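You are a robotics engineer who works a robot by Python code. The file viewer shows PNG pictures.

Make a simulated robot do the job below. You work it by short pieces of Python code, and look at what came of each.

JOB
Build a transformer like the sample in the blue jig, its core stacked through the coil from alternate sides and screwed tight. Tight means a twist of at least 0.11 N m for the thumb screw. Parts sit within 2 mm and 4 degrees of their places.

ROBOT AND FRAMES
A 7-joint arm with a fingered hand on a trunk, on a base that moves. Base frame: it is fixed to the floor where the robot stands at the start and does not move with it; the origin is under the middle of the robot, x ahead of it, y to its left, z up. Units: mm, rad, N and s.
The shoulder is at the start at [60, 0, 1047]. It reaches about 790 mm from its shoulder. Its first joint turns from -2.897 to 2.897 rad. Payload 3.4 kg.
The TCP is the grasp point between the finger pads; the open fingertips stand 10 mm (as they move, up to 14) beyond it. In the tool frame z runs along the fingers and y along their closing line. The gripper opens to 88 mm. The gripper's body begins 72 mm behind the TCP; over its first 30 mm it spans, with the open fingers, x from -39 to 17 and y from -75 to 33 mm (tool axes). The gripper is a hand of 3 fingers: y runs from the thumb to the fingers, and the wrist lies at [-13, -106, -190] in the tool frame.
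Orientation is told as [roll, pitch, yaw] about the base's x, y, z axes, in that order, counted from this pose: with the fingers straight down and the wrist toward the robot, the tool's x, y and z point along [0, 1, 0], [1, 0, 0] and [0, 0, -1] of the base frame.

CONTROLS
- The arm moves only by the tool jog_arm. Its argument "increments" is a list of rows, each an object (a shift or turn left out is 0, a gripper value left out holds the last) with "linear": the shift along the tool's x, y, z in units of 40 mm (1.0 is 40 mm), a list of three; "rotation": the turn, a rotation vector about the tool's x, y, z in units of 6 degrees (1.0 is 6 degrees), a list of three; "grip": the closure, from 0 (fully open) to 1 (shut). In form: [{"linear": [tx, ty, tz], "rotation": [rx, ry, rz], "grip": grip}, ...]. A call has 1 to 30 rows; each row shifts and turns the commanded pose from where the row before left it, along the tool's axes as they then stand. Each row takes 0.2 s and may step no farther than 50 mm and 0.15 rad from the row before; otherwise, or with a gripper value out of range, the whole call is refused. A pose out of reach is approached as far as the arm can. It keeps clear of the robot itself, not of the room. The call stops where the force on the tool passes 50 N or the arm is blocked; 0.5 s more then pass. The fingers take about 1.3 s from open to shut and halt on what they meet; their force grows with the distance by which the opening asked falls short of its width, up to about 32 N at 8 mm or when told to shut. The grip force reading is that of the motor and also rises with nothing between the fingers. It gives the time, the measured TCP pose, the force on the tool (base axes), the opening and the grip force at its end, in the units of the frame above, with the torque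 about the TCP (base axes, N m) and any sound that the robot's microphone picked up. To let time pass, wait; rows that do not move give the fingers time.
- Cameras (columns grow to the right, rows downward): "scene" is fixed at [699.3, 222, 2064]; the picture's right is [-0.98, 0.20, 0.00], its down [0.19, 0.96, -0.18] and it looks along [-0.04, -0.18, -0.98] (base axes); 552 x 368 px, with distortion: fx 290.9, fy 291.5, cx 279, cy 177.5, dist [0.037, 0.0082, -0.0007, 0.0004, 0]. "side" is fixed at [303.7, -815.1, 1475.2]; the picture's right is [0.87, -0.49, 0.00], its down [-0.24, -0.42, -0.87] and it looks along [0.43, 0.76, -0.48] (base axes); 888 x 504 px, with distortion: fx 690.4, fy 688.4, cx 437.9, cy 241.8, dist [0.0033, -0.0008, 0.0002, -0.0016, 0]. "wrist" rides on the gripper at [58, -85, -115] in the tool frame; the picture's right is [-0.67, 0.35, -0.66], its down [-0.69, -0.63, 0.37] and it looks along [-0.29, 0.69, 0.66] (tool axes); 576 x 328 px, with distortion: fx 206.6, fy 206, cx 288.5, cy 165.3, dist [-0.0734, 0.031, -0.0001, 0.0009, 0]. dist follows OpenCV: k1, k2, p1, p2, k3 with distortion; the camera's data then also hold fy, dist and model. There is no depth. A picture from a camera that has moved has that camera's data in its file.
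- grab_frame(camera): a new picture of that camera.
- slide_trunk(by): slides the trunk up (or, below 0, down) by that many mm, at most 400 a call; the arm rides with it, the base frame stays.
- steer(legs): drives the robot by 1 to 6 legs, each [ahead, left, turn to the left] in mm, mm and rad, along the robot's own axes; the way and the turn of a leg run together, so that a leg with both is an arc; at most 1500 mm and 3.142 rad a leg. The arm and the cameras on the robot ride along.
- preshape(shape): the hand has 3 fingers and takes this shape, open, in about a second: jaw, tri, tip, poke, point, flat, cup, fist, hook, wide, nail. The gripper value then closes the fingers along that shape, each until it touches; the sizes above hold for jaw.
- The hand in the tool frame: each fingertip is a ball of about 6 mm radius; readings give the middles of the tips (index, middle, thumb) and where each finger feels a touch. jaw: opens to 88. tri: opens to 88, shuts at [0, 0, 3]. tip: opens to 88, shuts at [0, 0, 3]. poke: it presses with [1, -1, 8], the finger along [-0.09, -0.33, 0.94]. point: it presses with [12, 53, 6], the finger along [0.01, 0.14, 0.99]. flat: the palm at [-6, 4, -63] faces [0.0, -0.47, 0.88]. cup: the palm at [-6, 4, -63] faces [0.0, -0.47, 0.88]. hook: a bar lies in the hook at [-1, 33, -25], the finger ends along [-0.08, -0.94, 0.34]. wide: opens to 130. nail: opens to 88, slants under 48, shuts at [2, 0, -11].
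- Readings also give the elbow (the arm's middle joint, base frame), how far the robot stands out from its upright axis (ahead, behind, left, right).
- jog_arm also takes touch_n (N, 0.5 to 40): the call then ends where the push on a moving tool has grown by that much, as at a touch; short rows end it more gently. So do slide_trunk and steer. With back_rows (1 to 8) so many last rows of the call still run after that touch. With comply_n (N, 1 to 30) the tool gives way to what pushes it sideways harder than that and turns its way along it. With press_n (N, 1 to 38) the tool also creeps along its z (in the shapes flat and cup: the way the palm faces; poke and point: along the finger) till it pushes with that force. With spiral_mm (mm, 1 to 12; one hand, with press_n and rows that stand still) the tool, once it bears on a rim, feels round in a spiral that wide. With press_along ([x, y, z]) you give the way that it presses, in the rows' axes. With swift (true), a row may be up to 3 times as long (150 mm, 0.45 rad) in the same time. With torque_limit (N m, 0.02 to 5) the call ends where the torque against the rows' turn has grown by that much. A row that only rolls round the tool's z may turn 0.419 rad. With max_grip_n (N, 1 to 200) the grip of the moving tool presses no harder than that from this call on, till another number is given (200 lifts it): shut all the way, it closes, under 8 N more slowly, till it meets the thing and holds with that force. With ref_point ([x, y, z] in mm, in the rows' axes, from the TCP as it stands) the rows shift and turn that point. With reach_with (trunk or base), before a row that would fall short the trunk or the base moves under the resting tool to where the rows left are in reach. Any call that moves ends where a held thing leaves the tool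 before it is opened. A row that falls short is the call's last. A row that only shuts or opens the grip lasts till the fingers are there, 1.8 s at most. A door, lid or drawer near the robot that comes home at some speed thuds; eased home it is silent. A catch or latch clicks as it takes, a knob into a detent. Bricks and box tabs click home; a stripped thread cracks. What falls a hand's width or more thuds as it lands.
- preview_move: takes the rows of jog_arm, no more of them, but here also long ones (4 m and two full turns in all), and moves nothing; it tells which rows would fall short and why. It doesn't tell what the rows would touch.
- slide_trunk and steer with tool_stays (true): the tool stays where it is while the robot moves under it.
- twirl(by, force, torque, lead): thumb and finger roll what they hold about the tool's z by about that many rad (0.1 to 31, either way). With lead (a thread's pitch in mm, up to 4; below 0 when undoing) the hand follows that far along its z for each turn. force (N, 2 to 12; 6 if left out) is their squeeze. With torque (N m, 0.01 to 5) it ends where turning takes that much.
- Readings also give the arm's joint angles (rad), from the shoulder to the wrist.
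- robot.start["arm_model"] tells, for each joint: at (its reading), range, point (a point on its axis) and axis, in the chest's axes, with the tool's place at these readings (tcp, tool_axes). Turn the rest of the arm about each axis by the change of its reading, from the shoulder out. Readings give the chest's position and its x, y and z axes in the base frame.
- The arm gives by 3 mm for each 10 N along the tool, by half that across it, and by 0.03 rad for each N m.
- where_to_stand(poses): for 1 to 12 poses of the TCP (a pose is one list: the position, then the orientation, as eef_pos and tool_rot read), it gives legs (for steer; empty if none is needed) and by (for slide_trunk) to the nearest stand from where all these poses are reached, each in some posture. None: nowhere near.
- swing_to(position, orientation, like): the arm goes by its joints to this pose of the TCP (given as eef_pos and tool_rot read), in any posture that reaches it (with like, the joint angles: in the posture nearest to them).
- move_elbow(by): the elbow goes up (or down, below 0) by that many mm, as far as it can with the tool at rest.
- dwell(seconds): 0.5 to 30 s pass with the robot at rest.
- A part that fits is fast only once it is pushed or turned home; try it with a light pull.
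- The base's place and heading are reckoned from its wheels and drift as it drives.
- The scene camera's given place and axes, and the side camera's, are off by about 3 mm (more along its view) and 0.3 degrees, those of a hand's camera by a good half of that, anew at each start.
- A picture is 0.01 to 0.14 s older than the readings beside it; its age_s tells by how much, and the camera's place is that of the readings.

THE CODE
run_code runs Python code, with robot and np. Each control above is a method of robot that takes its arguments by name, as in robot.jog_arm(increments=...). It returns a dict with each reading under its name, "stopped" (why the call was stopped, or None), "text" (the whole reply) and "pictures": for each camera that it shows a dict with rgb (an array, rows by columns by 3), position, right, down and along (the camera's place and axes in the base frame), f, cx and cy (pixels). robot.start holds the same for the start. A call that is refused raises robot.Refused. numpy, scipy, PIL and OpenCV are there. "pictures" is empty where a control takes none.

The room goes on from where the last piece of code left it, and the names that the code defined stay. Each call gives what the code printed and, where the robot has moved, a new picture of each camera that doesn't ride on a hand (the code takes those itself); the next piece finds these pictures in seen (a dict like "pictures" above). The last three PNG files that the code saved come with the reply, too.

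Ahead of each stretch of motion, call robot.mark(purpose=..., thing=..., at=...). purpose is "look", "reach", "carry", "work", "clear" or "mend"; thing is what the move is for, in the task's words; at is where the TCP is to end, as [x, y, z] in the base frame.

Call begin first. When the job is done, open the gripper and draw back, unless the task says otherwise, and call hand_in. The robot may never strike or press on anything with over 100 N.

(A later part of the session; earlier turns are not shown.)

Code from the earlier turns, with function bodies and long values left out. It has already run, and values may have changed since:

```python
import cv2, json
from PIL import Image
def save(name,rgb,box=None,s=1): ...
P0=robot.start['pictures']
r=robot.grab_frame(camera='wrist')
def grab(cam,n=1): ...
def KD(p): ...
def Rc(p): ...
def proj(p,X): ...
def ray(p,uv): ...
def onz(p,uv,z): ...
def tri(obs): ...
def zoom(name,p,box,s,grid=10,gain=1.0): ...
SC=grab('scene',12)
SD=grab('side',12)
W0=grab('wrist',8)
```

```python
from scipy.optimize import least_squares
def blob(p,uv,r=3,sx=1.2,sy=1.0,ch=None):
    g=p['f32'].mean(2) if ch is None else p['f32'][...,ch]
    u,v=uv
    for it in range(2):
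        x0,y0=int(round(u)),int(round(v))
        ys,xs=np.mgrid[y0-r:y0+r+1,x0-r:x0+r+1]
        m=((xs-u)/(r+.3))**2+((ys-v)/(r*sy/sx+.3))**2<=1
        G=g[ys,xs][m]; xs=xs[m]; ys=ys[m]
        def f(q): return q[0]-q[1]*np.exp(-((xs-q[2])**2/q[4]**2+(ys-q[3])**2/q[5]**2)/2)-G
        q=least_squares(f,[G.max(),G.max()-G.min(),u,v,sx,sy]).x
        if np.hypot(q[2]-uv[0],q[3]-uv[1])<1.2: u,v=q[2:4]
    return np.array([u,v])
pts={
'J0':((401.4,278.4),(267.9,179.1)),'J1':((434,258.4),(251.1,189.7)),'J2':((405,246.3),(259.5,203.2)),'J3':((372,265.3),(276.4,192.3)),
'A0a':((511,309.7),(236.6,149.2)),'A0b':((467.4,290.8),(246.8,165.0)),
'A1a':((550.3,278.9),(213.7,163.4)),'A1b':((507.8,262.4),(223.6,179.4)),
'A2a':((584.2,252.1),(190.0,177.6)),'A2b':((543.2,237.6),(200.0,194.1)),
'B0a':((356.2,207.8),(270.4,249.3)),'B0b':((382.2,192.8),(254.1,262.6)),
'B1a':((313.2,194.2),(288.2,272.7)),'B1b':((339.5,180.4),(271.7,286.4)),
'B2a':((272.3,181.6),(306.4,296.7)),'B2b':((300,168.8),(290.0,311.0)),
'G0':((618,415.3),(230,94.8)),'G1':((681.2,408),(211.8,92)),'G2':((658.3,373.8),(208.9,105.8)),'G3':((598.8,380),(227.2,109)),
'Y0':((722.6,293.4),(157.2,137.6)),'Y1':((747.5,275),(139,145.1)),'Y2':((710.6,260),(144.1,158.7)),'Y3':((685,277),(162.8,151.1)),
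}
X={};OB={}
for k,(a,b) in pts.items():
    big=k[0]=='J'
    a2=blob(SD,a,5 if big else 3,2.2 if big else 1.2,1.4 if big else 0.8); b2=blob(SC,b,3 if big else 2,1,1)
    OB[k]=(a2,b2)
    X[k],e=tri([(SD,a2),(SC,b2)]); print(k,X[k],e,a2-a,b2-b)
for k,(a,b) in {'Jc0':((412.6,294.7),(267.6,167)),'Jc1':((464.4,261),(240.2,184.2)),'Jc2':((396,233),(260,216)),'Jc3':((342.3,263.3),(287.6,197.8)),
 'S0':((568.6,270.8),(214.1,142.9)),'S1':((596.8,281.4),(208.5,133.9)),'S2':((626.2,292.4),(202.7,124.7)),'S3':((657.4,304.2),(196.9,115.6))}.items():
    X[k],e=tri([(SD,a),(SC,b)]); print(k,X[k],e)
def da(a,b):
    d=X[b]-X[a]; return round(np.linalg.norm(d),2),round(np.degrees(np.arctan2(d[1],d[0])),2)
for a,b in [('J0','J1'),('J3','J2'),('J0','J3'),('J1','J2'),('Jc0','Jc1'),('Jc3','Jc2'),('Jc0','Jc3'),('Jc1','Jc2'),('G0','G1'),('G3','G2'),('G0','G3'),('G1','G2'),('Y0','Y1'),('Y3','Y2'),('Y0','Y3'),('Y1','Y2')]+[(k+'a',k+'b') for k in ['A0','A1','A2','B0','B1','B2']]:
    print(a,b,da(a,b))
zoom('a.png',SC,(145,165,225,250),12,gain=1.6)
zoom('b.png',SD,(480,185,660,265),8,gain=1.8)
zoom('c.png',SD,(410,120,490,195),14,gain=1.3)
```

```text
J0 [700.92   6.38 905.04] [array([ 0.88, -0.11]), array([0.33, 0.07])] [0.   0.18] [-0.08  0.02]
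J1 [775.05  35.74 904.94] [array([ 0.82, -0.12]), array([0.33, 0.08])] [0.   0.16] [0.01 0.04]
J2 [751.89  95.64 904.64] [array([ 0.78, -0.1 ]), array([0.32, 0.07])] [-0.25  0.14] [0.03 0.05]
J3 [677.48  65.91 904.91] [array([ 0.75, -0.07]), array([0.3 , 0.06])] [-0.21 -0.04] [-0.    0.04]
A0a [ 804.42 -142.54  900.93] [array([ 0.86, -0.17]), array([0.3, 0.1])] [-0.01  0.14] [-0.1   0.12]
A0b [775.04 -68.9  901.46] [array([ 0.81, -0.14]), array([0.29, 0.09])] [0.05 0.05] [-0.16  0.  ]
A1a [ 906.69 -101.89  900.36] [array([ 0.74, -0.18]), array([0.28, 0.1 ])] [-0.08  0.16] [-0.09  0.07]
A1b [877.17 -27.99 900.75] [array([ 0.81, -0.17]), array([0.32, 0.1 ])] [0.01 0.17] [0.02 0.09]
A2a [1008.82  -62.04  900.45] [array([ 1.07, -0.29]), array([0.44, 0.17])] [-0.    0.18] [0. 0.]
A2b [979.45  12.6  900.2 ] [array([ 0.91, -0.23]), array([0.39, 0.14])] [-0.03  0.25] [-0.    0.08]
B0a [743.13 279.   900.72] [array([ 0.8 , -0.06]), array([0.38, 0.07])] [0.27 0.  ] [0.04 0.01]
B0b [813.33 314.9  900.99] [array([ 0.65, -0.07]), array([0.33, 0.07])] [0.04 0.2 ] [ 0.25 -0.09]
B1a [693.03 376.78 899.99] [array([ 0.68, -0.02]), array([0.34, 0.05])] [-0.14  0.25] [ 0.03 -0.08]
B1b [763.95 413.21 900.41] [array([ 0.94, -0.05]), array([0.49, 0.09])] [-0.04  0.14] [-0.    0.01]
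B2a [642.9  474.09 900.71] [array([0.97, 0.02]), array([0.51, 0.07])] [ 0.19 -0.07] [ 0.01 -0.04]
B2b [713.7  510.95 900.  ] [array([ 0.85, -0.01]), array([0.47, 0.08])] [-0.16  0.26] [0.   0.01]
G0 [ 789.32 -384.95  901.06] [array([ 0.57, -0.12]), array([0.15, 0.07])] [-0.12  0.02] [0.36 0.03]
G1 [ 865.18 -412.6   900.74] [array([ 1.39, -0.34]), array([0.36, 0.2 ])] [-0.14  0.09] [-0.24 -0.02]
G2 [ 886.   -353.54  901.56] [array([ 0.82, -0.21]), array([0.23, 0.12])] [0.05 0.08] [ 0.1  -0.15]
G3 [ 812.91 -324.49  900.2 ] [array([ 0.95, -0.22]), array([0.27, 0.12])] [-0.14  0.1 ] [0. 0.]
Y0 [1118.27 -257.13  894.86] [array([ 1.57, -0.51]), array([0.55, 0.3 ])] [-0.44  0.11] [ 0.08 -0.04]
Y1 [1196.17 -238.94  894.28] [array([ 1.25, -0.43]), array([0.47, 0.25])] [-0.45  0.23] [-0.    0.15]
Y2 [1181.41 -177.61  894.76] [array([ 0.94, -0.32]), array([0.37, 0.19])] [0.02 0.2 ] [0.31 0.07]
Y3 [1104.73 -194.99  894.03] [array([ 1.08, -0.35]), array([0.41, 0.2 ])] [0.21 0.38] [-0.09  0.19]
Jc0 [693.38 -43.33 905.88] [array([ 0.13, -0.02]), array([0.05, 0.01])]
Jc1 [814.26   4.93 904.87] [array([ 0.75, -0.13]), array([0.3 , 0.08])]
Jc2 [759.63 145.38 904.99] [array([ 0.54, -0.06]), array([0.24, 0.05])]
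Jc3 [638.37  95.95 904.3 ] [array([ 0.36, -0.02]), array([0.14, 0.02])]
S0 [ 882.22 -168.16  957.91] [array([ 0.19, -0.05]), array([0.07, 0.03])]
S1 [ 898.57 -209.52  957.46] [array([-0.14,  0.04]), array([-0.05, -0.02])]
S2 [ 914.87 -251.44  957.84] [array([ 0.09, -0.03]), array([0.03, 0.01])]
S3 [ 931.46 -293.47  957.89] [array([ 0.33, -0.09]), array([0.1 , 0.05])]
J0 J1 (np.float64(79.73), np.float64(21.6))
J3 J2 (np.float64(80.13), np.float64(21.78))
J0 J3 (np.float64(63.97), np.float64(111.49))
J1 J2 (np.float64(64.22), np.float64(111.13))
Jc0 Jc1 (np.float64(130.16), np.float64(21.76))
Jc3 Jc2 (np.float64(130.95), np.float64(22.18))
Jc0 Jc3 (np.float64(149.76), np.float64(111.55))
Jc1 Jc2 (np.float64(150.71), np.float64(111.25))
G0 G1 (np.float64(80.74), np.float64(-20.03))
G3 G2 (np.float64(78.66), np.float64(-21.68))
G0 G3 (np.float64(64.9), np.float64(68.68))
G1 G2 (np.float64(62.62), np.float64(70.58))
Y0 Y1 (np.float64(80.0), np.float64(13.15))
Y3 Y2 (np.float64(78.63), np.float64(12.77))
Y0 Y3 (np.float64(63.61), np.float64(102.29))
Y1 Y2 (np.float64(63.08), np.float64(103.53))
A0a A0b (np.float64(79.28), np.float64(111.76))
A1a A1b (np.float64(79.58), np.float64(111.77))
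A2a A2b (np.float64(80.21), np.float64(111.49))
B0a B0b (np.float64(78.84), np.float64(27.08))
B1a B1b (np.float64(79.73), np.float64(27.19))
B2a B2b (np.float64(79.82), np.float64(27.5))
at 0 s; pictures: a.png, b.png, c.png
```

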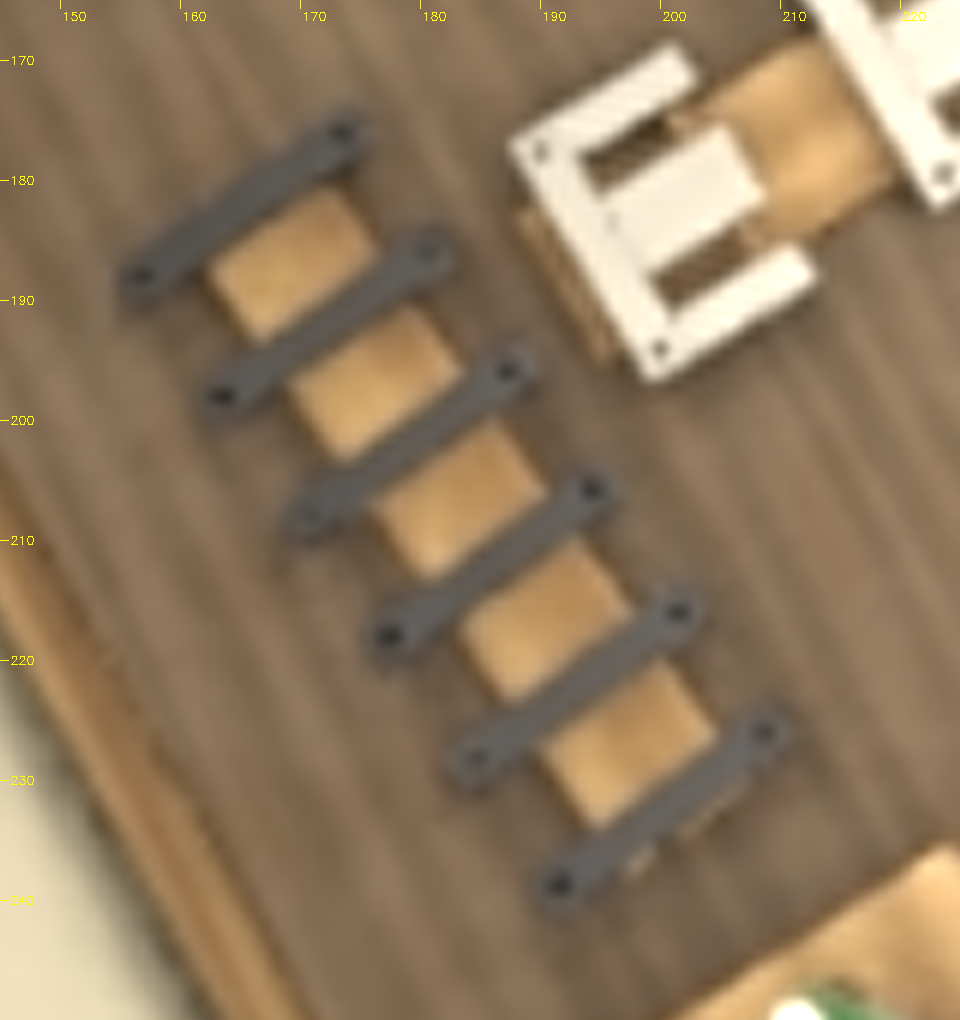

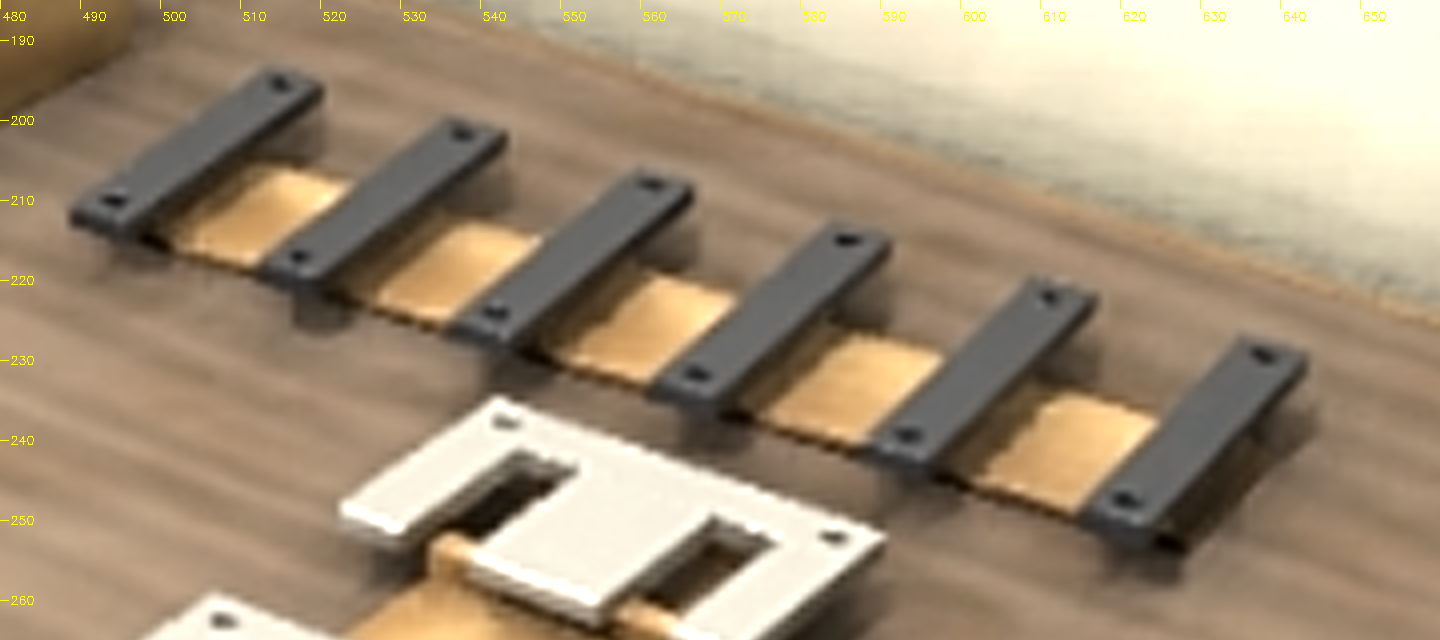

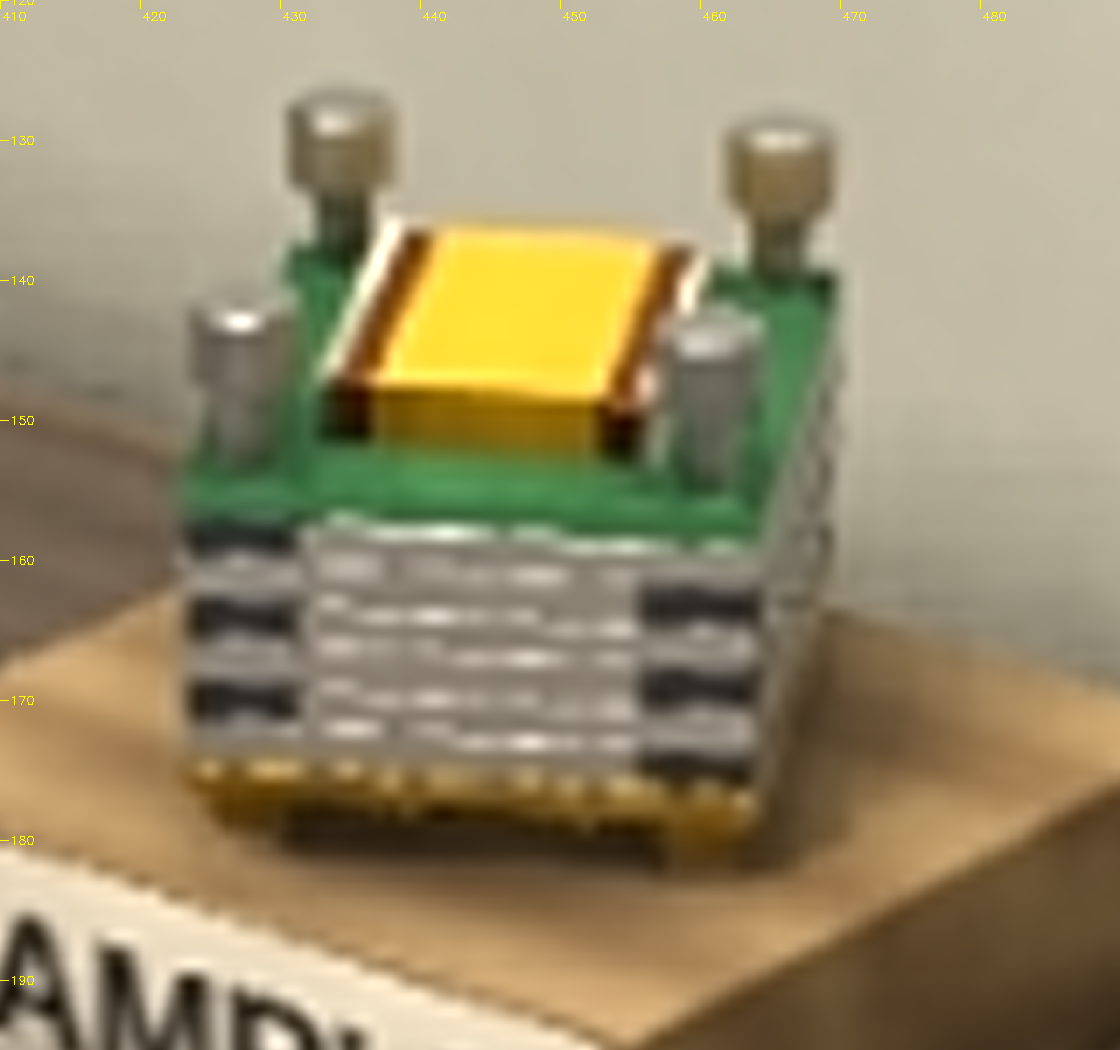

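```python
Ipts={'I0a':((620.7,247.5),(173.5,176.0)),'I0b':((638,229.4),(157,188)),
'I1a':((593.6,239.3),(180.7,186)),'I1b':((611.3,222),(163.7,198)),
'I2a':((567,231.7),(187.3,195.9)),'I2b':((586,215),(170.8,208)),
'I3a':((541.9,224.1),(194.3,205.8)),'I3b':((561.6,208),(177.5,218)),
'I4a':((517.4,217),(201.5,216)),'I4b':((537.7,201.6),(184.7,228.2)),
'I5a':((494.2,210.1),(208.6,226)),'I5b':((515,195.5),(191.7,238.8))}
for k,(a,b) in Ipts.items():
    a2=blob(SD,a,2,1.2,0.8); b2=blob(SC,b,1,0.8,0.8)
    OB[k]=(a2,b2); X[k],e=tri([(SD,a2),(SC,b2)]); print(k,X[k],e)
for i in range(6): print(da(f'I{i}a',f'I{i}b'))
Jc=np.mean([X[f'J{i}'] for i in range(4)],0); th=np.radians(21.6)
U=np.array([np.cos(th),np.sin(th),0]);V=np.array([-np.sin(th),np.cos(th),0])
def uv(P): P=np.atleast_2d(P)-[Jc[0],Jc[1],0]; return np.c_[P@U,P@V,P[:,2]].squeeze()
for k in X: print(k,uv(X[k]),end='; ')
print()
# verticals
def zalong(p,px,xy):
    d=ray(p,px)[0]; t=(np.array(xy[:2])-p['position'][:2])@d[:2]/(d[:2]@d[:2]); return p['position'][2]+t*d[2]
print('mat z',zalong(SD,(412.4,306.5),X['Jc0']),zalong(SD,(342.6,274.7),X['Jc3']),zalong(SD,(464.3,272.6),X['Jc1']))
zoom('a.png',SC,(300,110,552,260),5,gain=1.5)
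zoom('b.png',SD,(0,150,500,504),2.5,grid=20,gain=1.5)
zoom('c.png',W0,(0,0,360,328),3.5,grid=20,gain=1.5)
```

```text
I0a [1072.26  -80.95  901.66] [array([ 1.3, -0.4]), array([0.54, 0.23])]
I0b [1144.49  -45.59  901.05] [array([ 0.95, -0.31]), array([0.42, 0.18])]
I1a [1050.5   -36.36  901.73] [array([ 0.96, -0.28]), array([0.41, 0.16])]
I1b [1123.21   -0.1   900.58] [array([ 1.  , -0.31]), array([0.46, 0.18])]
I2a [1029.07    8.89  901.19] [array([ 1.  , -0.28]), array([0.44, 0.16])]
I2b [1101.03   44.3   900.88] [array([ 0.89, -0.27]), array([0.42, 0.15])]
I3a [1007.42   53.87  901.2 ] [array([ 0.85, -0.22]), array([0.38, 0.13])]
I3b [1079.63   89.23  900.96] [array([ 0.83, -0.23]), array([0.4 , 0.14])]
I4a [986.11  99.87 900.55] [array([ 0.89, -0.21]), array([0.41, 0.13])]
I4b [1057.18  133.04  901.37] [array([ 1.03, -0.27]), array([0.51, 0.16])]
I5a [964.63 143.93 900.82] [array([ 0.98, -0.21]), array([0.46, 0.13])]
I5b [1036.15  179.35  900.27] [array([ 0.87, -0.21]), array([0.44, 0.13])]
(np.float64(80.42), np.float64(26.09))
(np.float64(81.27), np.float64(26.51))
(np.float64(80.2), np.float64(26.2))
(np.float64(80.4), np.float64(26.09))
(np.float64(78.44), np.float64(25.02))
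(np.float64(79.81), np.float64(26.34))
J0 [-40.03 -32.05 905.04]; J1 [ 39.7  -32.05 904.94]; J2 [ 40.23  32.17 904.64]; J3 [-39.9   31.92 904.91]; A0a [   1.39 -208.61  900.93]; A0b [   1.17 -129.33  901.46]; A1a [ 111.44 -208.47  900.36]; A1b [ 111.2  -128.89  900.75]; A2a [ 221.07 -209.01  900.45]; A2b [ 221.23 -128.8   900.2 ]; B0a [ 99.58 205.88 900.72]; B0b [178.06 213.42 900.99]; B1a [ 88.99 315.24 899.99]; B1b [168.34 323.01 900.41]; B2a [ 78.2  424.17 900.71]; B2b [157.6  432.38 900.  ]; G0 [-101.9  -428.44  901.06]; G1 [ -41.54 -482.08  900.74]; G2 [  -0.44 -434.83  901.56]; G3 [ -57.7  -380.91  900.2 ]; Y0 [ 251.01 -430.7   894.86]; Y1 [ 330.14 -442.46  894.28]; Y2 [ 339.   -380.    894.76]; Y3 [ 261.3  -367.93  894.03]; Jc0 [-65.33 -75.5  905.88]; Jc1 [ 64.82 -75.13 904.87]; Jc2 [ 65.73  75.58 904.99]; Jc3 [-65.21  74.25 904.3 ]; S0 [  64.29 -261.08  957.91]; S1 [  64.26 -305.56  957.46]; S2 [  63.99 -350.53  957.84]; S3 [  63.94 -395.71  957.89]; I0a [ 273.09 -249.96  901.66]; I0b [ 353.26 -243.66  901.05]; I1a [ 269.27 -200.48  901.73]; I1b [ 350.23 -193.54  900.58]; I2a [ 266.   -150.52  901.19]; I2b [ 345.94 -144.09  900.88]; I3a [ 262.43 -100.73  901.2 ]; I3b [342.58 -94.43 900.96]; I4a [259.55 -50.11 900.55]; I4b [337.84 -45.44 901.37]; I5a [255.8   -1.24 900.82]; I5b [335.34   5.36 900.27]; 
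mat z 884.5569201464873 882.7301593442578 882.4545026279918
at 0 s; pictures: a.png, b.png, c.png
```

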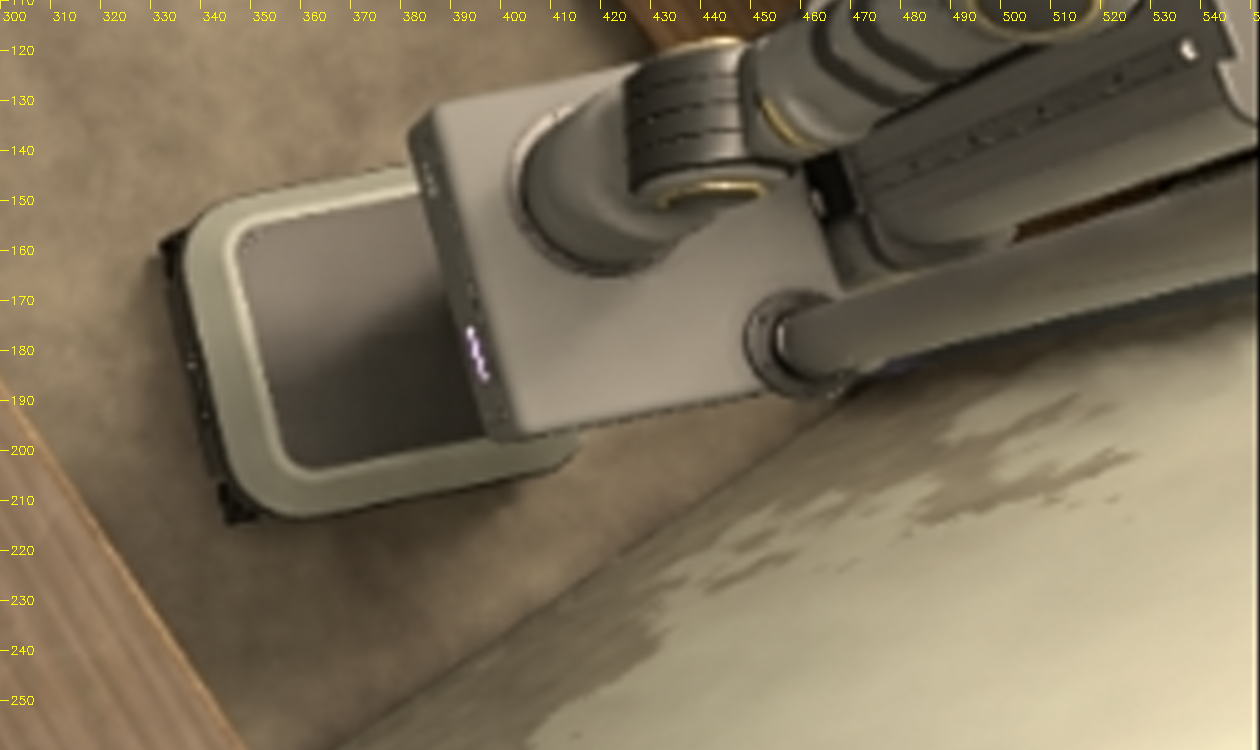

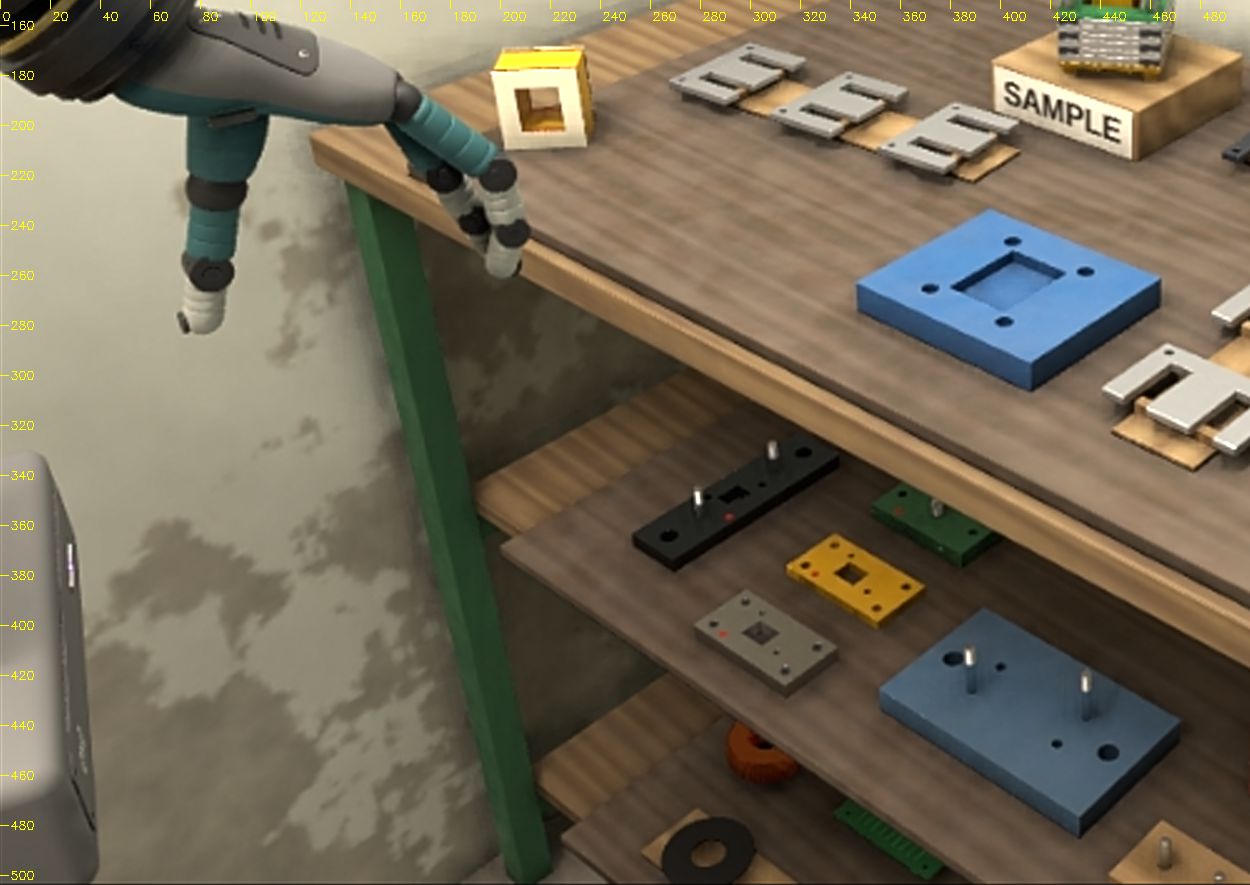

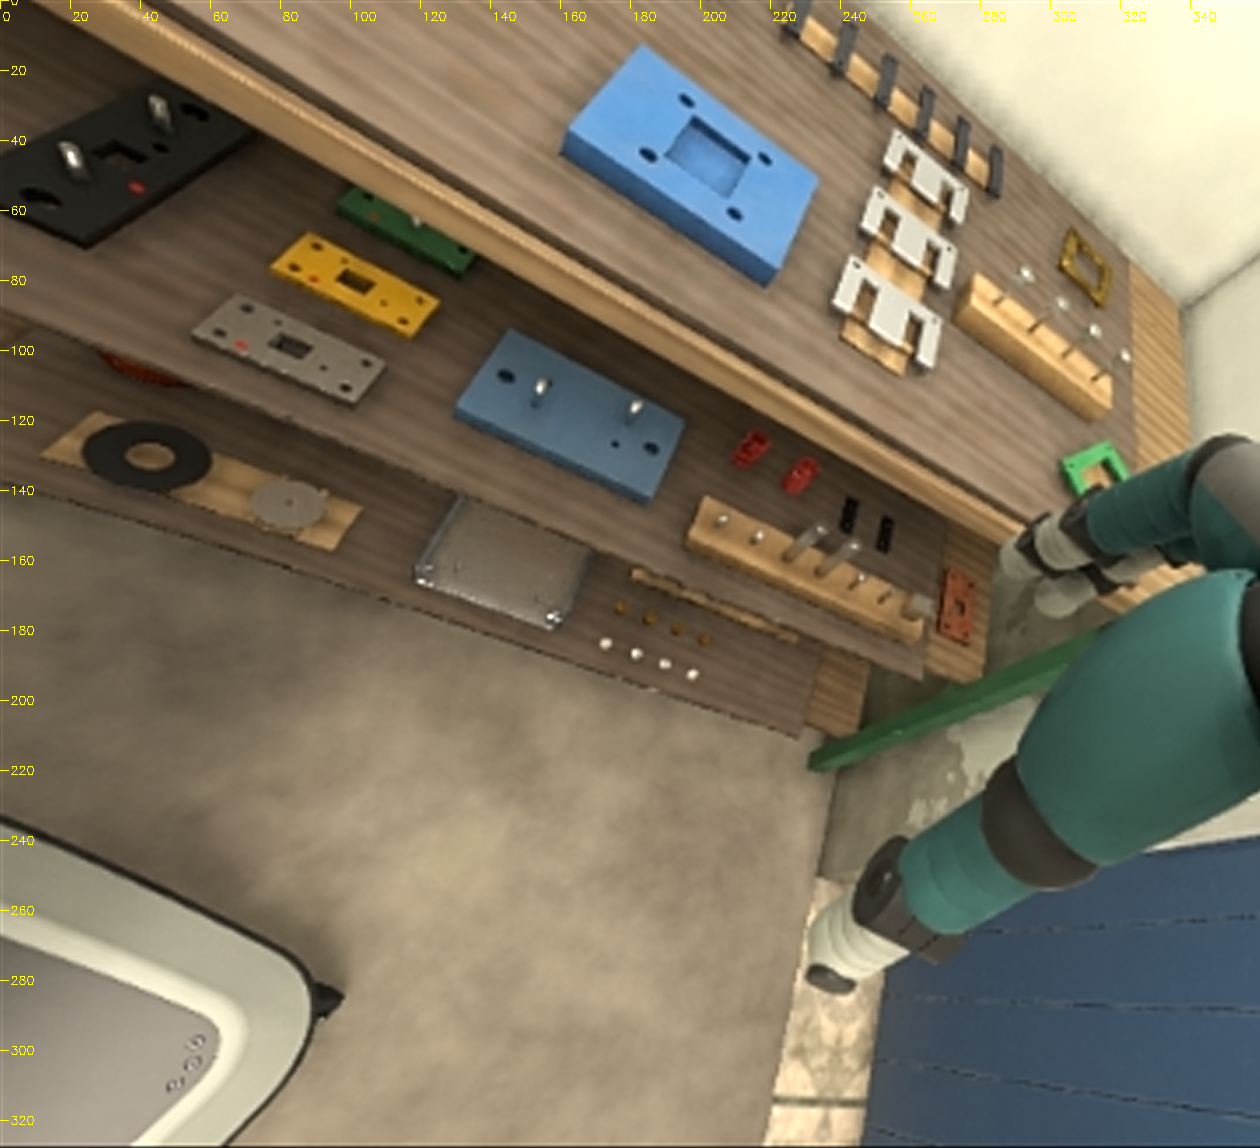

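```python
def q(a): return uv(a)
print('mat edge',q(onz(SD,[(665,471),(400,345),(230,252)],883)))
print('table edge',q(onz(SD,[(125,205),(490,392)],873)), q(onz(SC,[(383,315),(216,57),(300,185)],873)))
print('table corner',[q(tri([(SD,(124.5,204)),(SC,(383,315))])[0])])
# shelf points via side+wrist
for n,a,b in [('blk',(270,374),(25,68)),('grey',(315,425),(102,114)),('blue',(433,466),(186,137))]:
    P,e=tri([(SD,a),(W0,b)]); print(n,q(P),e)
for z in (560,580,600,620): print(z,q(onz(SD,[(201,368),(370,495)],z)),q(onz(W0,[(0,87),(263,193)],z)))
for z in (200,250,300,350): print(z,q(onz(SD,[(225,484)],z)),q(onz(W0,[(0,137),(228,210)],z)))
print('leg',q(onz(W0,[(232,219)],0)))
for z in (0,100,200,300): print('base',z,onz(SC,[(332,159),(346,214),(341,185)],z).ravel(),onz(W0,[(98,285),(89,285)],z).ravel())
print('chest',onz(SC,[(382,137),(398,198)],850).ravel(), onz(SD,[(20,335),(38,480)],850).ravel())
print(tri([(SC,(395,180)),(SD,(28.5,376))]))
print('wall',q(onz(SC,[(367,260),(465,192)],0)))
print('coil',q(onz(SC,[(327.5,278.5),(346.5,283.5),(344.5,297.5),(327,293.5)],945)))
print('coil bottom',q(onz(SD,[(201.6,209.7),(234.6,208.2),(237.6,198)],883)))
zoom('a.png',SD,(185,160,250,220),16,gain=1.1)
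zoom('b.png',SC,(315,268,360,308),24,gain=1.1)
```

```text
mat edge [[-130.9  -501.23  883.  ]
 [-146.7  -122.15  883.  ]
 [-136.61  279.11  883.  ]]
table edge [[-143.31  613.39  873.  ]
 [-137.55 -269.47  873.  ]] [[-126.78  637.83  873.  ]
 [-144.75 -631.82  873.  ]
 [-139.85   54.75  873.  ]]
table corner [array([-129.32,  643.33,  860.63])]
blk [-38.19 360.96 508.2 ] [array([ 0.49, -0.55]), array([-0.42,  0.4 ])]
grey [-76.74 174.64 504.5 ] [array([ 1.09, -1.27]), array([-0.61,  0.77])]
blue [-27.67 -83.66 524.43] [array([ 0.6 , -0.89]), array([-0.25,  0.4 ])]
560 [[-152.87  431.11  560.  ]
 [-168.49  -64.39  560.  ]] [[-147.57  329.73  560.  ]
 [-141.25 -452.94  560.  ]]
580 [[-165.08  407.49  580.  ]
 [-180.36  -77.18  580.  ]] [[-158.01  320.02  580.  ]
 [-151.86 -440.74  580.  ]]
600 [[-177.3   383.87  600.  ]
 [-192.24  -89.97  600.  ]] [[-168.44  310.32  600.  ]
 [-162.47 -428.53  600.  ]]
620 [[-189.51  360.26  620.  ]
 [-204.11 -102.76  620.  ]] [[-178.88  300.61  620.  ]
 [-173.08 -416.33  620.  ]]
200 [-144.09  450.17  200.  ] [[-138.06  407.32  200.  ]
 [-134.33 -462.33  200.  ]]
250 [-166.35  407.05  250.  ] [[-155.85  387.57  250.  ]
 [-152.29 -441.61  250.  ]]
300 [-188.61  363.92  300.  ] [[-173.63  367.83  300.  ]
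 [-170.25 -420.88  300.  ]]
350 [-210.87  320.8   350.  ] [[-191.42  348.09  350.  ]
 [-188.21 -400.16  350.  ]]
leg [-112.61 -587.41    0.  ]
base 0 [ 217.07 -217.15    0.    212.12  189.6     0.    197.84  -17.82    0.  ] [ 229.15 -201.48    0.    216.94 -175.57    0.  ]
base 100 [ 240.44 -195.88  100.    235.73  191.17  100.    222.14   -6.2   100.  ] [ 230.69 -197.94  100.    219.44 -174.06  100.  ]
base 200 [ 263.8  -174.6   200.    259.33  192.74  200.    246.43    5.42  200.  ] [ 232.23 -194.4   200.    221.94 -172.56  200.  ]
base 300 [ 287.16 -153.32  300.    282.93  194.31  300.    270.73   17.04  300.  ] [ 233.77 -190.87  300.    224.44 -171.06  300.  ]
chest [181.84 -88.94 850.   185.81 180.45 850.  ] [ 168.89  222.85  850.    178.97 -100.24  850.  ]
(array([177.97, 105.05, 853.46]), [array([ 0.23, -0.03]), array([0.76, 0.05])])
wall [[ -365.99   648.21     0.  ]
 [-1215.05   641.88     0.  ]]
coil [[-21.49 403.54 945.  ]
 [-69.71 454.85 945.  ]
 [-35.83 489.59 945.  ]
 [  9.46 444.63 945.  ]]
coil bottom [[-70.78 458.8  883.  ]
 [-26.69 415.   883.  ]
 [  5.43 448.72 883.  ]]
at 0 s; pictures: a.png, b.png
```

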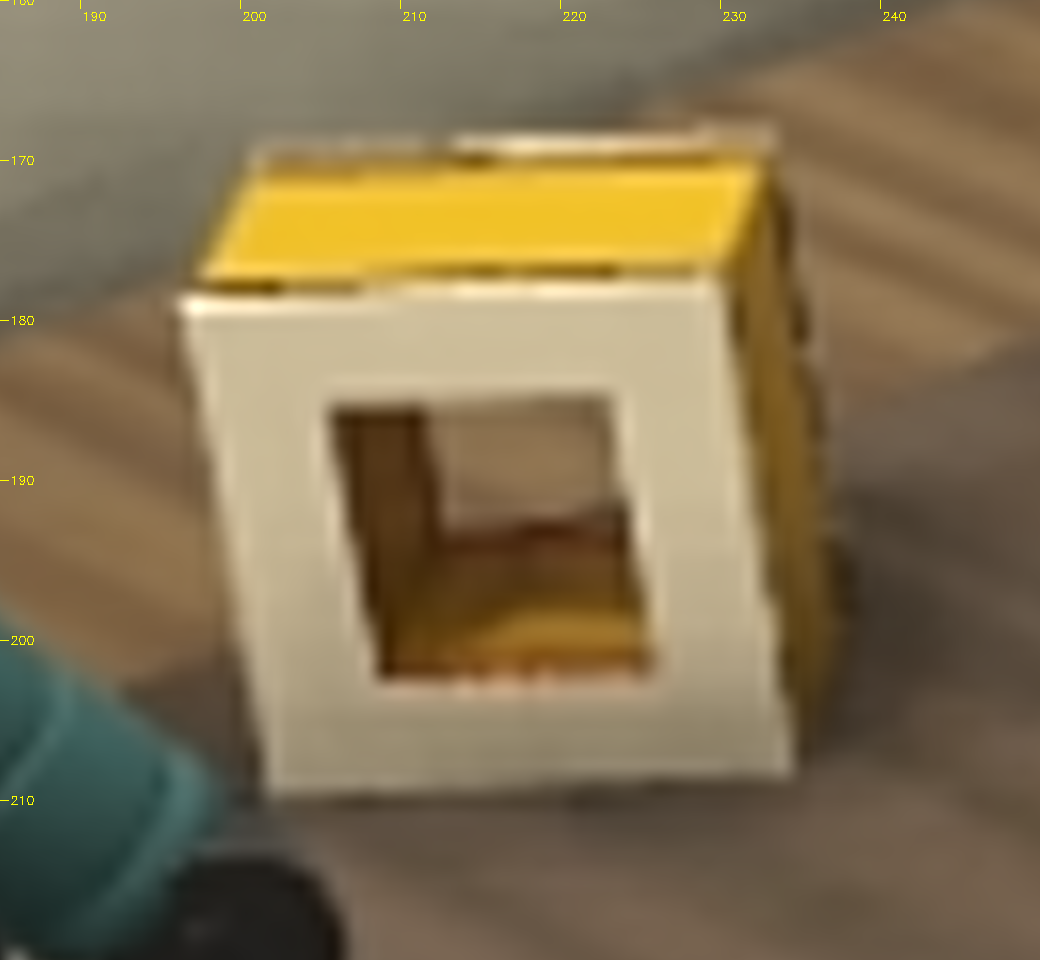

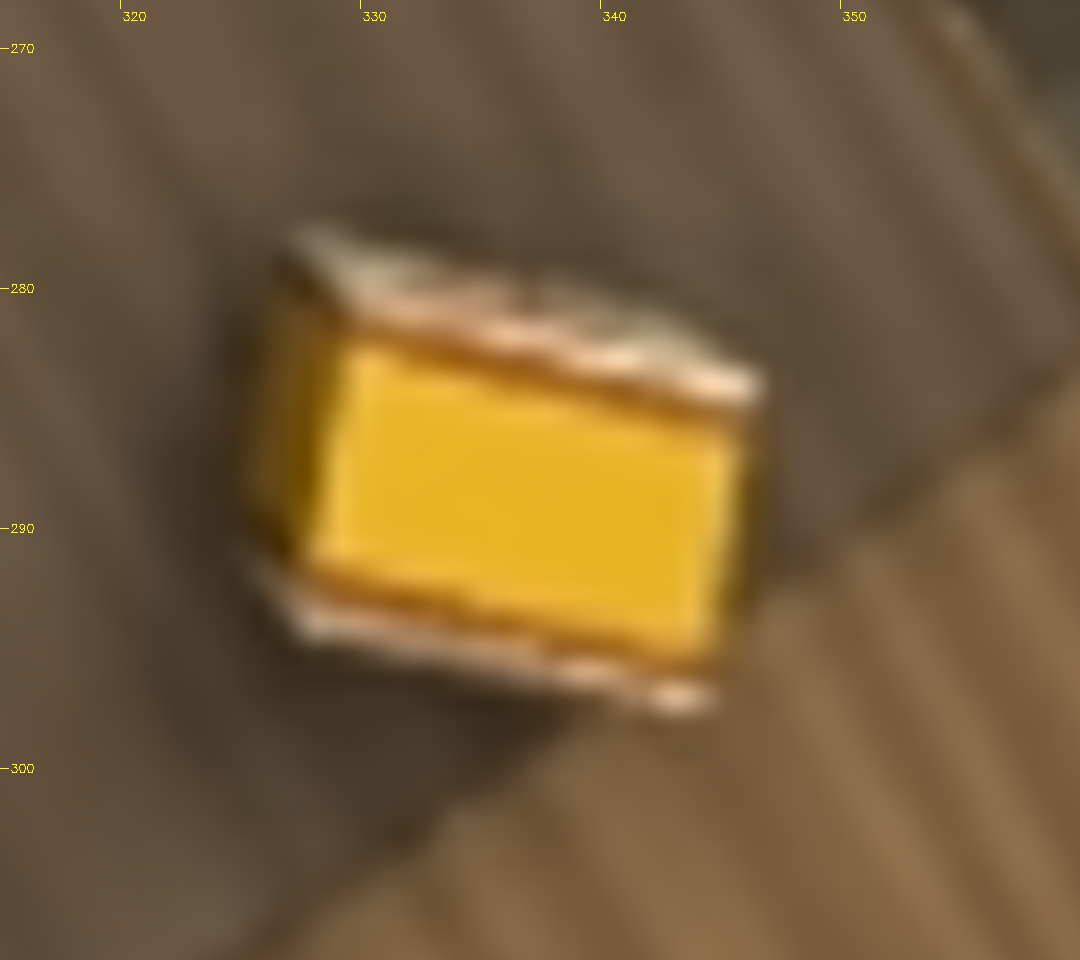

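```python
from scipy.spatial.transform import Rotation as Rot
R0=np.array([[0,1,0],[1,0,0],[0,0,-1.]]).T
def rpy2R(r): return Rot.from_euler('xyz',r).as_matrix()@R0
def R2rpy(R): return Rot.from_matrix(R@R0.T).as_euler('xyz')
def T(R,p): M=np.eye(4); M[:3,:3]=R; M[:3,3]=p; return M
def inv(M): return T(M[:3,:3].T,-M[:3,:3].T@M[:3,3])
def ap(M,P): P=np.array(P,float); return P@M[:3,:3].T+M[:3,3]
def Rz(a): return Rot.from_euler('z',a).as_matrix()
AM=robot.start['arm_model']
q0=np.array(AM['at']); QR=np.array(AM['range'])
def fk(qq,full=False):
    M=np.eye(4); P=[]
    for i in range(7):
        P.append(ap(M,AM['point'][i]))
        a=np.array(AM['axis'][i]); a/=np.linalg.norm(a); R=Rot.from_rotvec(a*(qq[i]-q0[i])).as_matrix(); p=np.array(AM['point'][i])
        M=M@T(R,p-R@p)
    Tt=M@T(np.array(AM['tool_axes']).T,AM['tcp'])
    return (Tt,np.array(P)) if full else Tt
for e in (0.035,0.2,0.3,0.4,0.5,0.7,1.0):
    qq=q0.copy(); qq[3]=e; _,P=fk(qq,True); print(e,np.linalg.norm(P[5]-P[1]))
print(ap(inv(fk(q0)),fk(q0,True)[1]))
def ik(Tt,qs):
    def f(qq):
        M=fk(qq); return np.r_[M[:3,3]-Tt[:3,3],200*Rot.from_matrix(M[:3,:3]@Tt[:3,:3].T).as_rotvec(),0.3*(qq-qs)]
    s=least_squares(f,np.clip(qs,QR[:,0]+1e-3,QR[:,1]-1e-3),bounds=(QR[:,0],QR[:,1])); return s.x,np.linalg.norm(s.fun[:6])
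def tp(u,v,z,yaw): return T(rpy2R([0,0,np.radians(yaw)]),[u,v,z])
targets={'Y':tp(295,-405,892,-8.5),'jig':tp(0,0,912,0),'coilA':tp(-32,454,935,45),'coilB':tp(-32,454,935,-45),'B2':tp(120,407,898,5.6),'B1':tp(131,298,898,5.6),'B0':tp(141,188,898,5.6),
'A0':tp(-20,-169,898,90),'A1':tp(90,-169,898,90),'A2':tp(200,-169,898,90),'I0':tp(313,-247,898,4.6),'I1':tp(310,-197,898,4.6),'I2':tp(306,-147,898,4.6),'I3':tp(302,-98,898,4.6),'I4':tp(299,-48,898,4.6),'I5':tp(295,2,898,4.6),'G':tp(-50,-432,898,-41.5),'S3':tp(64,-395,950,0),'S0':tp(64,-261,950,0)}
for sv in (-230,-180,-100,0,30):
    ch=T(np.eye(3),[-400,sv,1075]); print('stand',sv)
    for k,Tt in targets.items():
        w=ap(inv(ch)@Tt,[-13,-106,-190]); print(k,int(np.linalg.norm(w-[60,0,0])),end=' | ')
    print()
ch=T(np.eye(3),[-400,-200,1075])
for k in ['Y','jig','A0','A1','A2','I0','G','S3']:
    qq,e=ik(inv(ch)@targets[k],q0); print(k,qq,round(e,2),ap(ch,fk(qq,True)[1][3]))
# hand silhouette with tool grid
Ts=T(rpy2R(robot.start['tool_rot']),robot.start['eef_pos'])
o=zoom(None,SD,(20,130,240,300),5,gain=1.6)
for y in range(-60,61,20):
    for z in range(-80,1,20):
        p=(proj(SD,ap(Ts,[0,y,z]))[0]-[20,130])*5; cv2.circle(o,tuple(p.astype(int)),3,(255,0,0),-1); cv2.putText(o,f'{y},{z}',tuple(p.astype(int)+4),0,0.35,(255,255,255),1)
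for t in robot.start['fingertips']:
    p=(proj(SD,ap(Ts,t))[0]-[20,130])*5; cv2.circle(o,tuple(p.astype(int)),32,(0,255,0),1)
Image.fromarray(o).save('a.png')
o=zoom(None,W0,(200,120,400,300),5,gain=1.4)
for t in robot.start['fingertips']:
    c=ap(Ts,t); d=c-W0['position']; d/=np.linalg.norm(d); a=np.cross(d,[0,0,1]); a/=np.linalg.norm(a); b=np.cross(d,a)
    pp=(proj(W0,[c+6*(a*np.cos(x)+b*np.sin(x)) for x in np.linspace(0,6.283,30)])-[200,120])*5
    cv2.polylines(o,[pp.astype(np.int32)],True,(0,255,0),1)
Image.fromarray(o).save('b.png')
```

```text
0.035 572.0333193387523
0.2 574.9356312917106
0.3 574.8057709651907
0.4 573.2500560520222
0.5 570.2724638381363
0.7 560.0857316568191
1.0 534.4492266688228
[[ 215.45 -274.79  263.85]
 [ 215.48 -274.76  110.25]
 [ 220.29 -296.29   35.36]
 [ 207.63 -323.46 -147.63]
 [ 135.04 -256.77 -184.17]
 [ -12.66 -105.88 -189.86]
 [ -12.67  -63.75 -133.88]]
stand -230
Y 555 | jig 320 | coilA 648 | coilB 784 | B2 709 | B1 624 | B0 545 | A0 336 | A1 445 | A2 554 | I0 549 | I1 545 | I2 545 | I3 548 | I4 558 | I5 570 | G 246 | S3 353 | S0 308 | 
stand -180
Y 573 | jig 288 | coilA 602 | coilB 736 | B2 666 | B1 584 | B0 510 | A0 346 | A1 453 | A2 561 | I0 555 | I1 546 | I2 541 | I3 540 | I4 545 | I5 554 | G 278 | S3 380 | S0 319 | 
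stand -100
Y 608 | jig 251 | coilA 530 | coilB 660 | B2 600 | B1 524 | B0 460 | A0 376 | A1 476 | A2 580 | I0 573 | I1 558 | I2 545 | I3 537 | I4 535 | I5 536 | G 338 | S3 433 | S0 351 | 
stand 0
Y 663 | jig 235 | coilA 444 | coilB 568 | B2 523 | B1 458 | B0 411 | A0 432 | A1 521 | A2 617 | I0 610 | I1 587 | I2 567 | I3 550 | I4 539 | I5 530 | G 423 | S3 509 | S0 410 | 
stand 30
Y 682 | jig 239 | coilA 420 | coilB 540 | B2 501 | B1 441 | B0 400 | A0 451 | A1 537 | A2 631 | I0 624 | I1 599 | I2 576 | I3 557 | I4 543 | I5 532 | G 449 | S3 533 | S0 430 | 
Y [ 0.26  1.24 -0.32  0.61  0.59  0.71 -0.46] 0.0 [ -94.35 -276.98 1127.77]
jig [-0.83  0.18 -0.16  2.29 -1.21  0.39  1.77] 0.01 [-281.5  -144.66 1324.07]
A0 [ 0.17  0.34 -0.06  2.12  0.79  1.01 -2.34] 0.0 [-222.57 -222.04 1308.1 ]
A1 [ 0.21  0.66  0.06  1.6   0.68  1.11 -2.12] 0.0 [-156.47 -237.78 1258.43]
A2 [ 0.14  1.14  0.02  0.74  0.63  1.4  -1.86] 0.0 [ -90.85 -235.03 1150.49]
I0 [ 0.    1.12 -0.29  0.81  0.58  0.64 -0.49] 0.0 [ -90.76 -210.58 1157.18]
G [ 0.73  0.12  0.03  2.44  0.24 -0.07 -0.22] 0.01 [-290.39 -242.99 1328.41]
S3 [ 0.32  0.29 -0.32  2.    1.01  0.52 -1.41] 0.0 [-242.71 -243.61 1314.22]
at 0 s; pictures: a.png, b.png
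```

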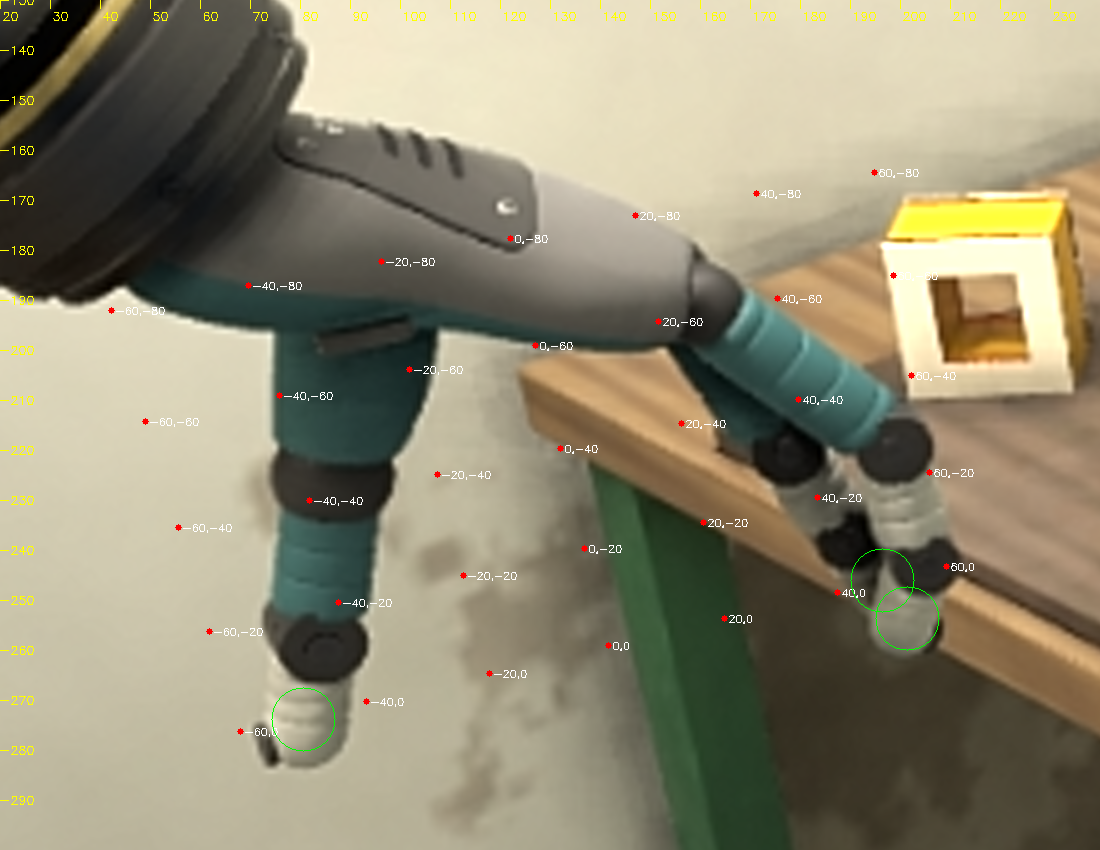

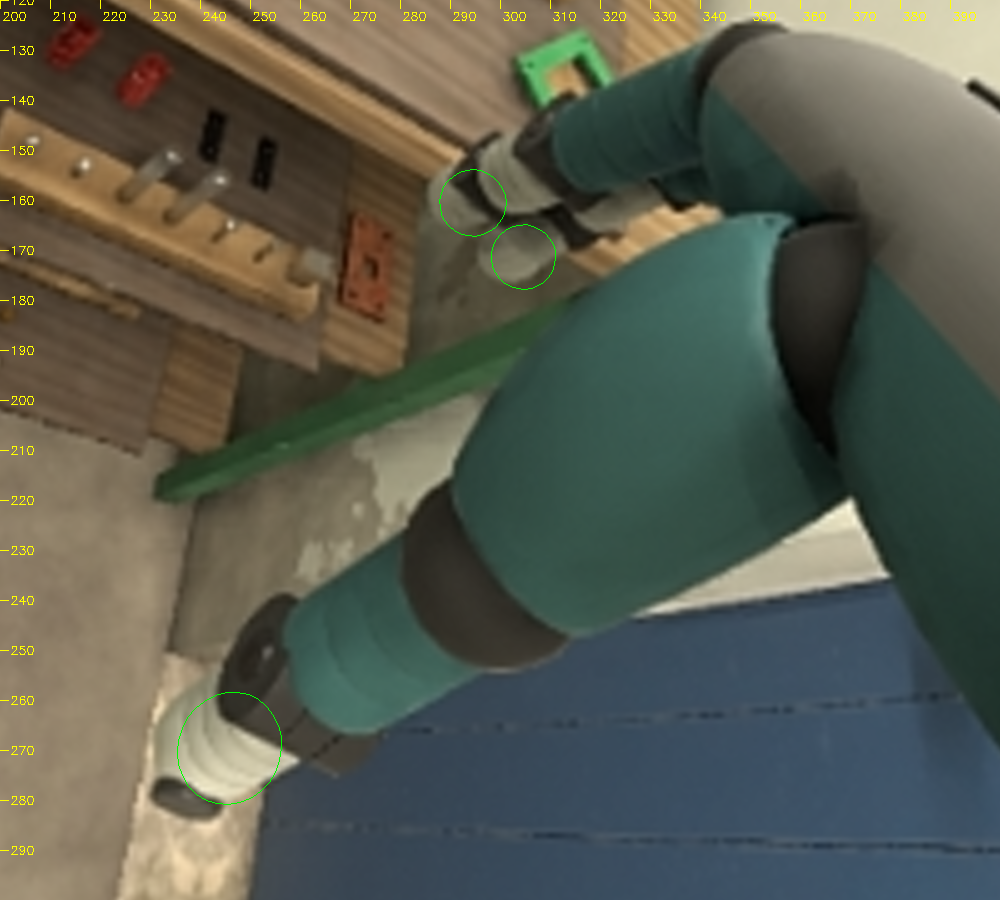

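```python
LOG=[]
def rep(r,full=False):
    global LAST
    LAST=r; LOG.append({k:v for k,v in r.items() if k!='pictures'})
    if full: print(r['text']); return
    print('t',r['time_s'],'pos',r['eef_pos'],'rot',r['tool_rot'],'F',r['ft_force'],'M',r['wrist_torque'],'w',r['gripper_width'],'gf',r['finger_force'],'stop',r['stopped'])
    for k,v in r.items():
        if k not in ('stopped','text','time_s','eef_pos','tool_rot','ft_force','wrist_torque','gripper_width','finger_force','shape','fingertips','joint angles','elbow','trunk travel left (down, up)','robot x, y, heading','stands out','chest position','chest axes','pictures'): print('  ',k,v)
robot.mark(purpose='reach',thing='yellow bottom frame',at=[1150,-217,895])
r=robot.preshape(shape='wide'); rep(r,True)
r=robot.jog_arm(increments=[{'grip':0.18}]); rep(r,True)
print(r['pictures'].keys())
SD1=grab('side',8); W1=grab('wrist',8)
def pose(r): return T(rpy2R(r['tool_rot']),r['eef_pos'])
Ts=pose(r)
o=zoom(None,SD1,(20,130,240,300),5,gain=1.6)
for y in range(-60,61,20):
    for z in range(-80,1,20):
        p=(proj(SD,ap(Ts,[0,y,z]))[0]-[20,130])*5; cv2.circle(o,tuple(p.astype(int)),3,(255,0,0),-1); cv2.putText(o,f'{y},{z}',tuple(p.astype(int)+4),0,0.35,(255,255,255),1)
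for t in r['fingertips']:
    p=(proj(SD,ap(Ts,t))[0]-[20,130])*5; cv2.circle(o,tuple(p.astype(int)),32,(0,255,0),1)
Image.fromarray(o).save('a.png')
zoom('b.png',W1,(200,100,420,320),5,gain=1.4)
```

```text
time_s: 0.9
eef_pos: [334.2, -215.3, 1159.3]
tool_rot: [-0.001, 0.001, -0.001]
ft_force: [-0.1, -0.9, 0.3]
wrist_torque: [-0.01, 0.01, 0.02]
gripper_width: 128.6
finger_force: 0.1
shape: wide
fingertips: [[5.1, 70.5, -11.4], [-9.4, 70.0, -9.8], [-1.1, -69.8, -12.4]]
joint angles: [0.223, -0.286, -0.565, 1.787, 0.328, 1.15, -0.873]
elbow: [12.4, -10.8, 1304.6]
trunk travel left (down, up): [-520.0, 70.0]
robot x, y, heading: [0.2, 2.6, -0.002]
stands out: [416.0, 245.0, 246.0, 278.0]
chest position: [-0.4, 0.2, 1048.0]
chest axes: [[1.0, 0.0, 0.0004], [0.0, 1.0, -0.0001], [-0.0004, 0.0001, 1.0]]
time_s: 3.1
eef_pos: [335.0, -215.3, 1157.8]
tool_rot: [-0.001, 0.001, -0.001]
ft_force: [0.3, -0.9, 0.2]
mean force: [0.01, -0.03, -0.25]
wrist_torque: [-0.01, -0.06, -0.04]
gripper_width: 105.5
finger_force: 0.0
shape: wide
fingertips: [[5.3, 59.6, -2.3], [-8.8, 59.7, -1.9], [0.0, -58.2, -3.3]]
joint angles: [0.222, -0.284, -0.567, 1.789, 0.328, 1.147, -0.873]
elbow: [10.9, -7.6, 1303.9]
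joints allow a turn about the tool's z of: [2.618, -1.222]
trunk travel left (down, up): [-520.0, 70.0]
robot x, y, heading: [0.2, 2.6, -0.002]
stands out: [406.0, 245.0, 246.0, 278.0]
chest position: [-0.4, 0.2, 1048.0]
chest axes: [[1.0, 0.0, 0.0003], [0.0, 1.0, -0.0001], [-0.0003, 0.0001, 1.0]]
dict_keys([])
at 3 s; pictures: scene, side, a.png, b.png
```

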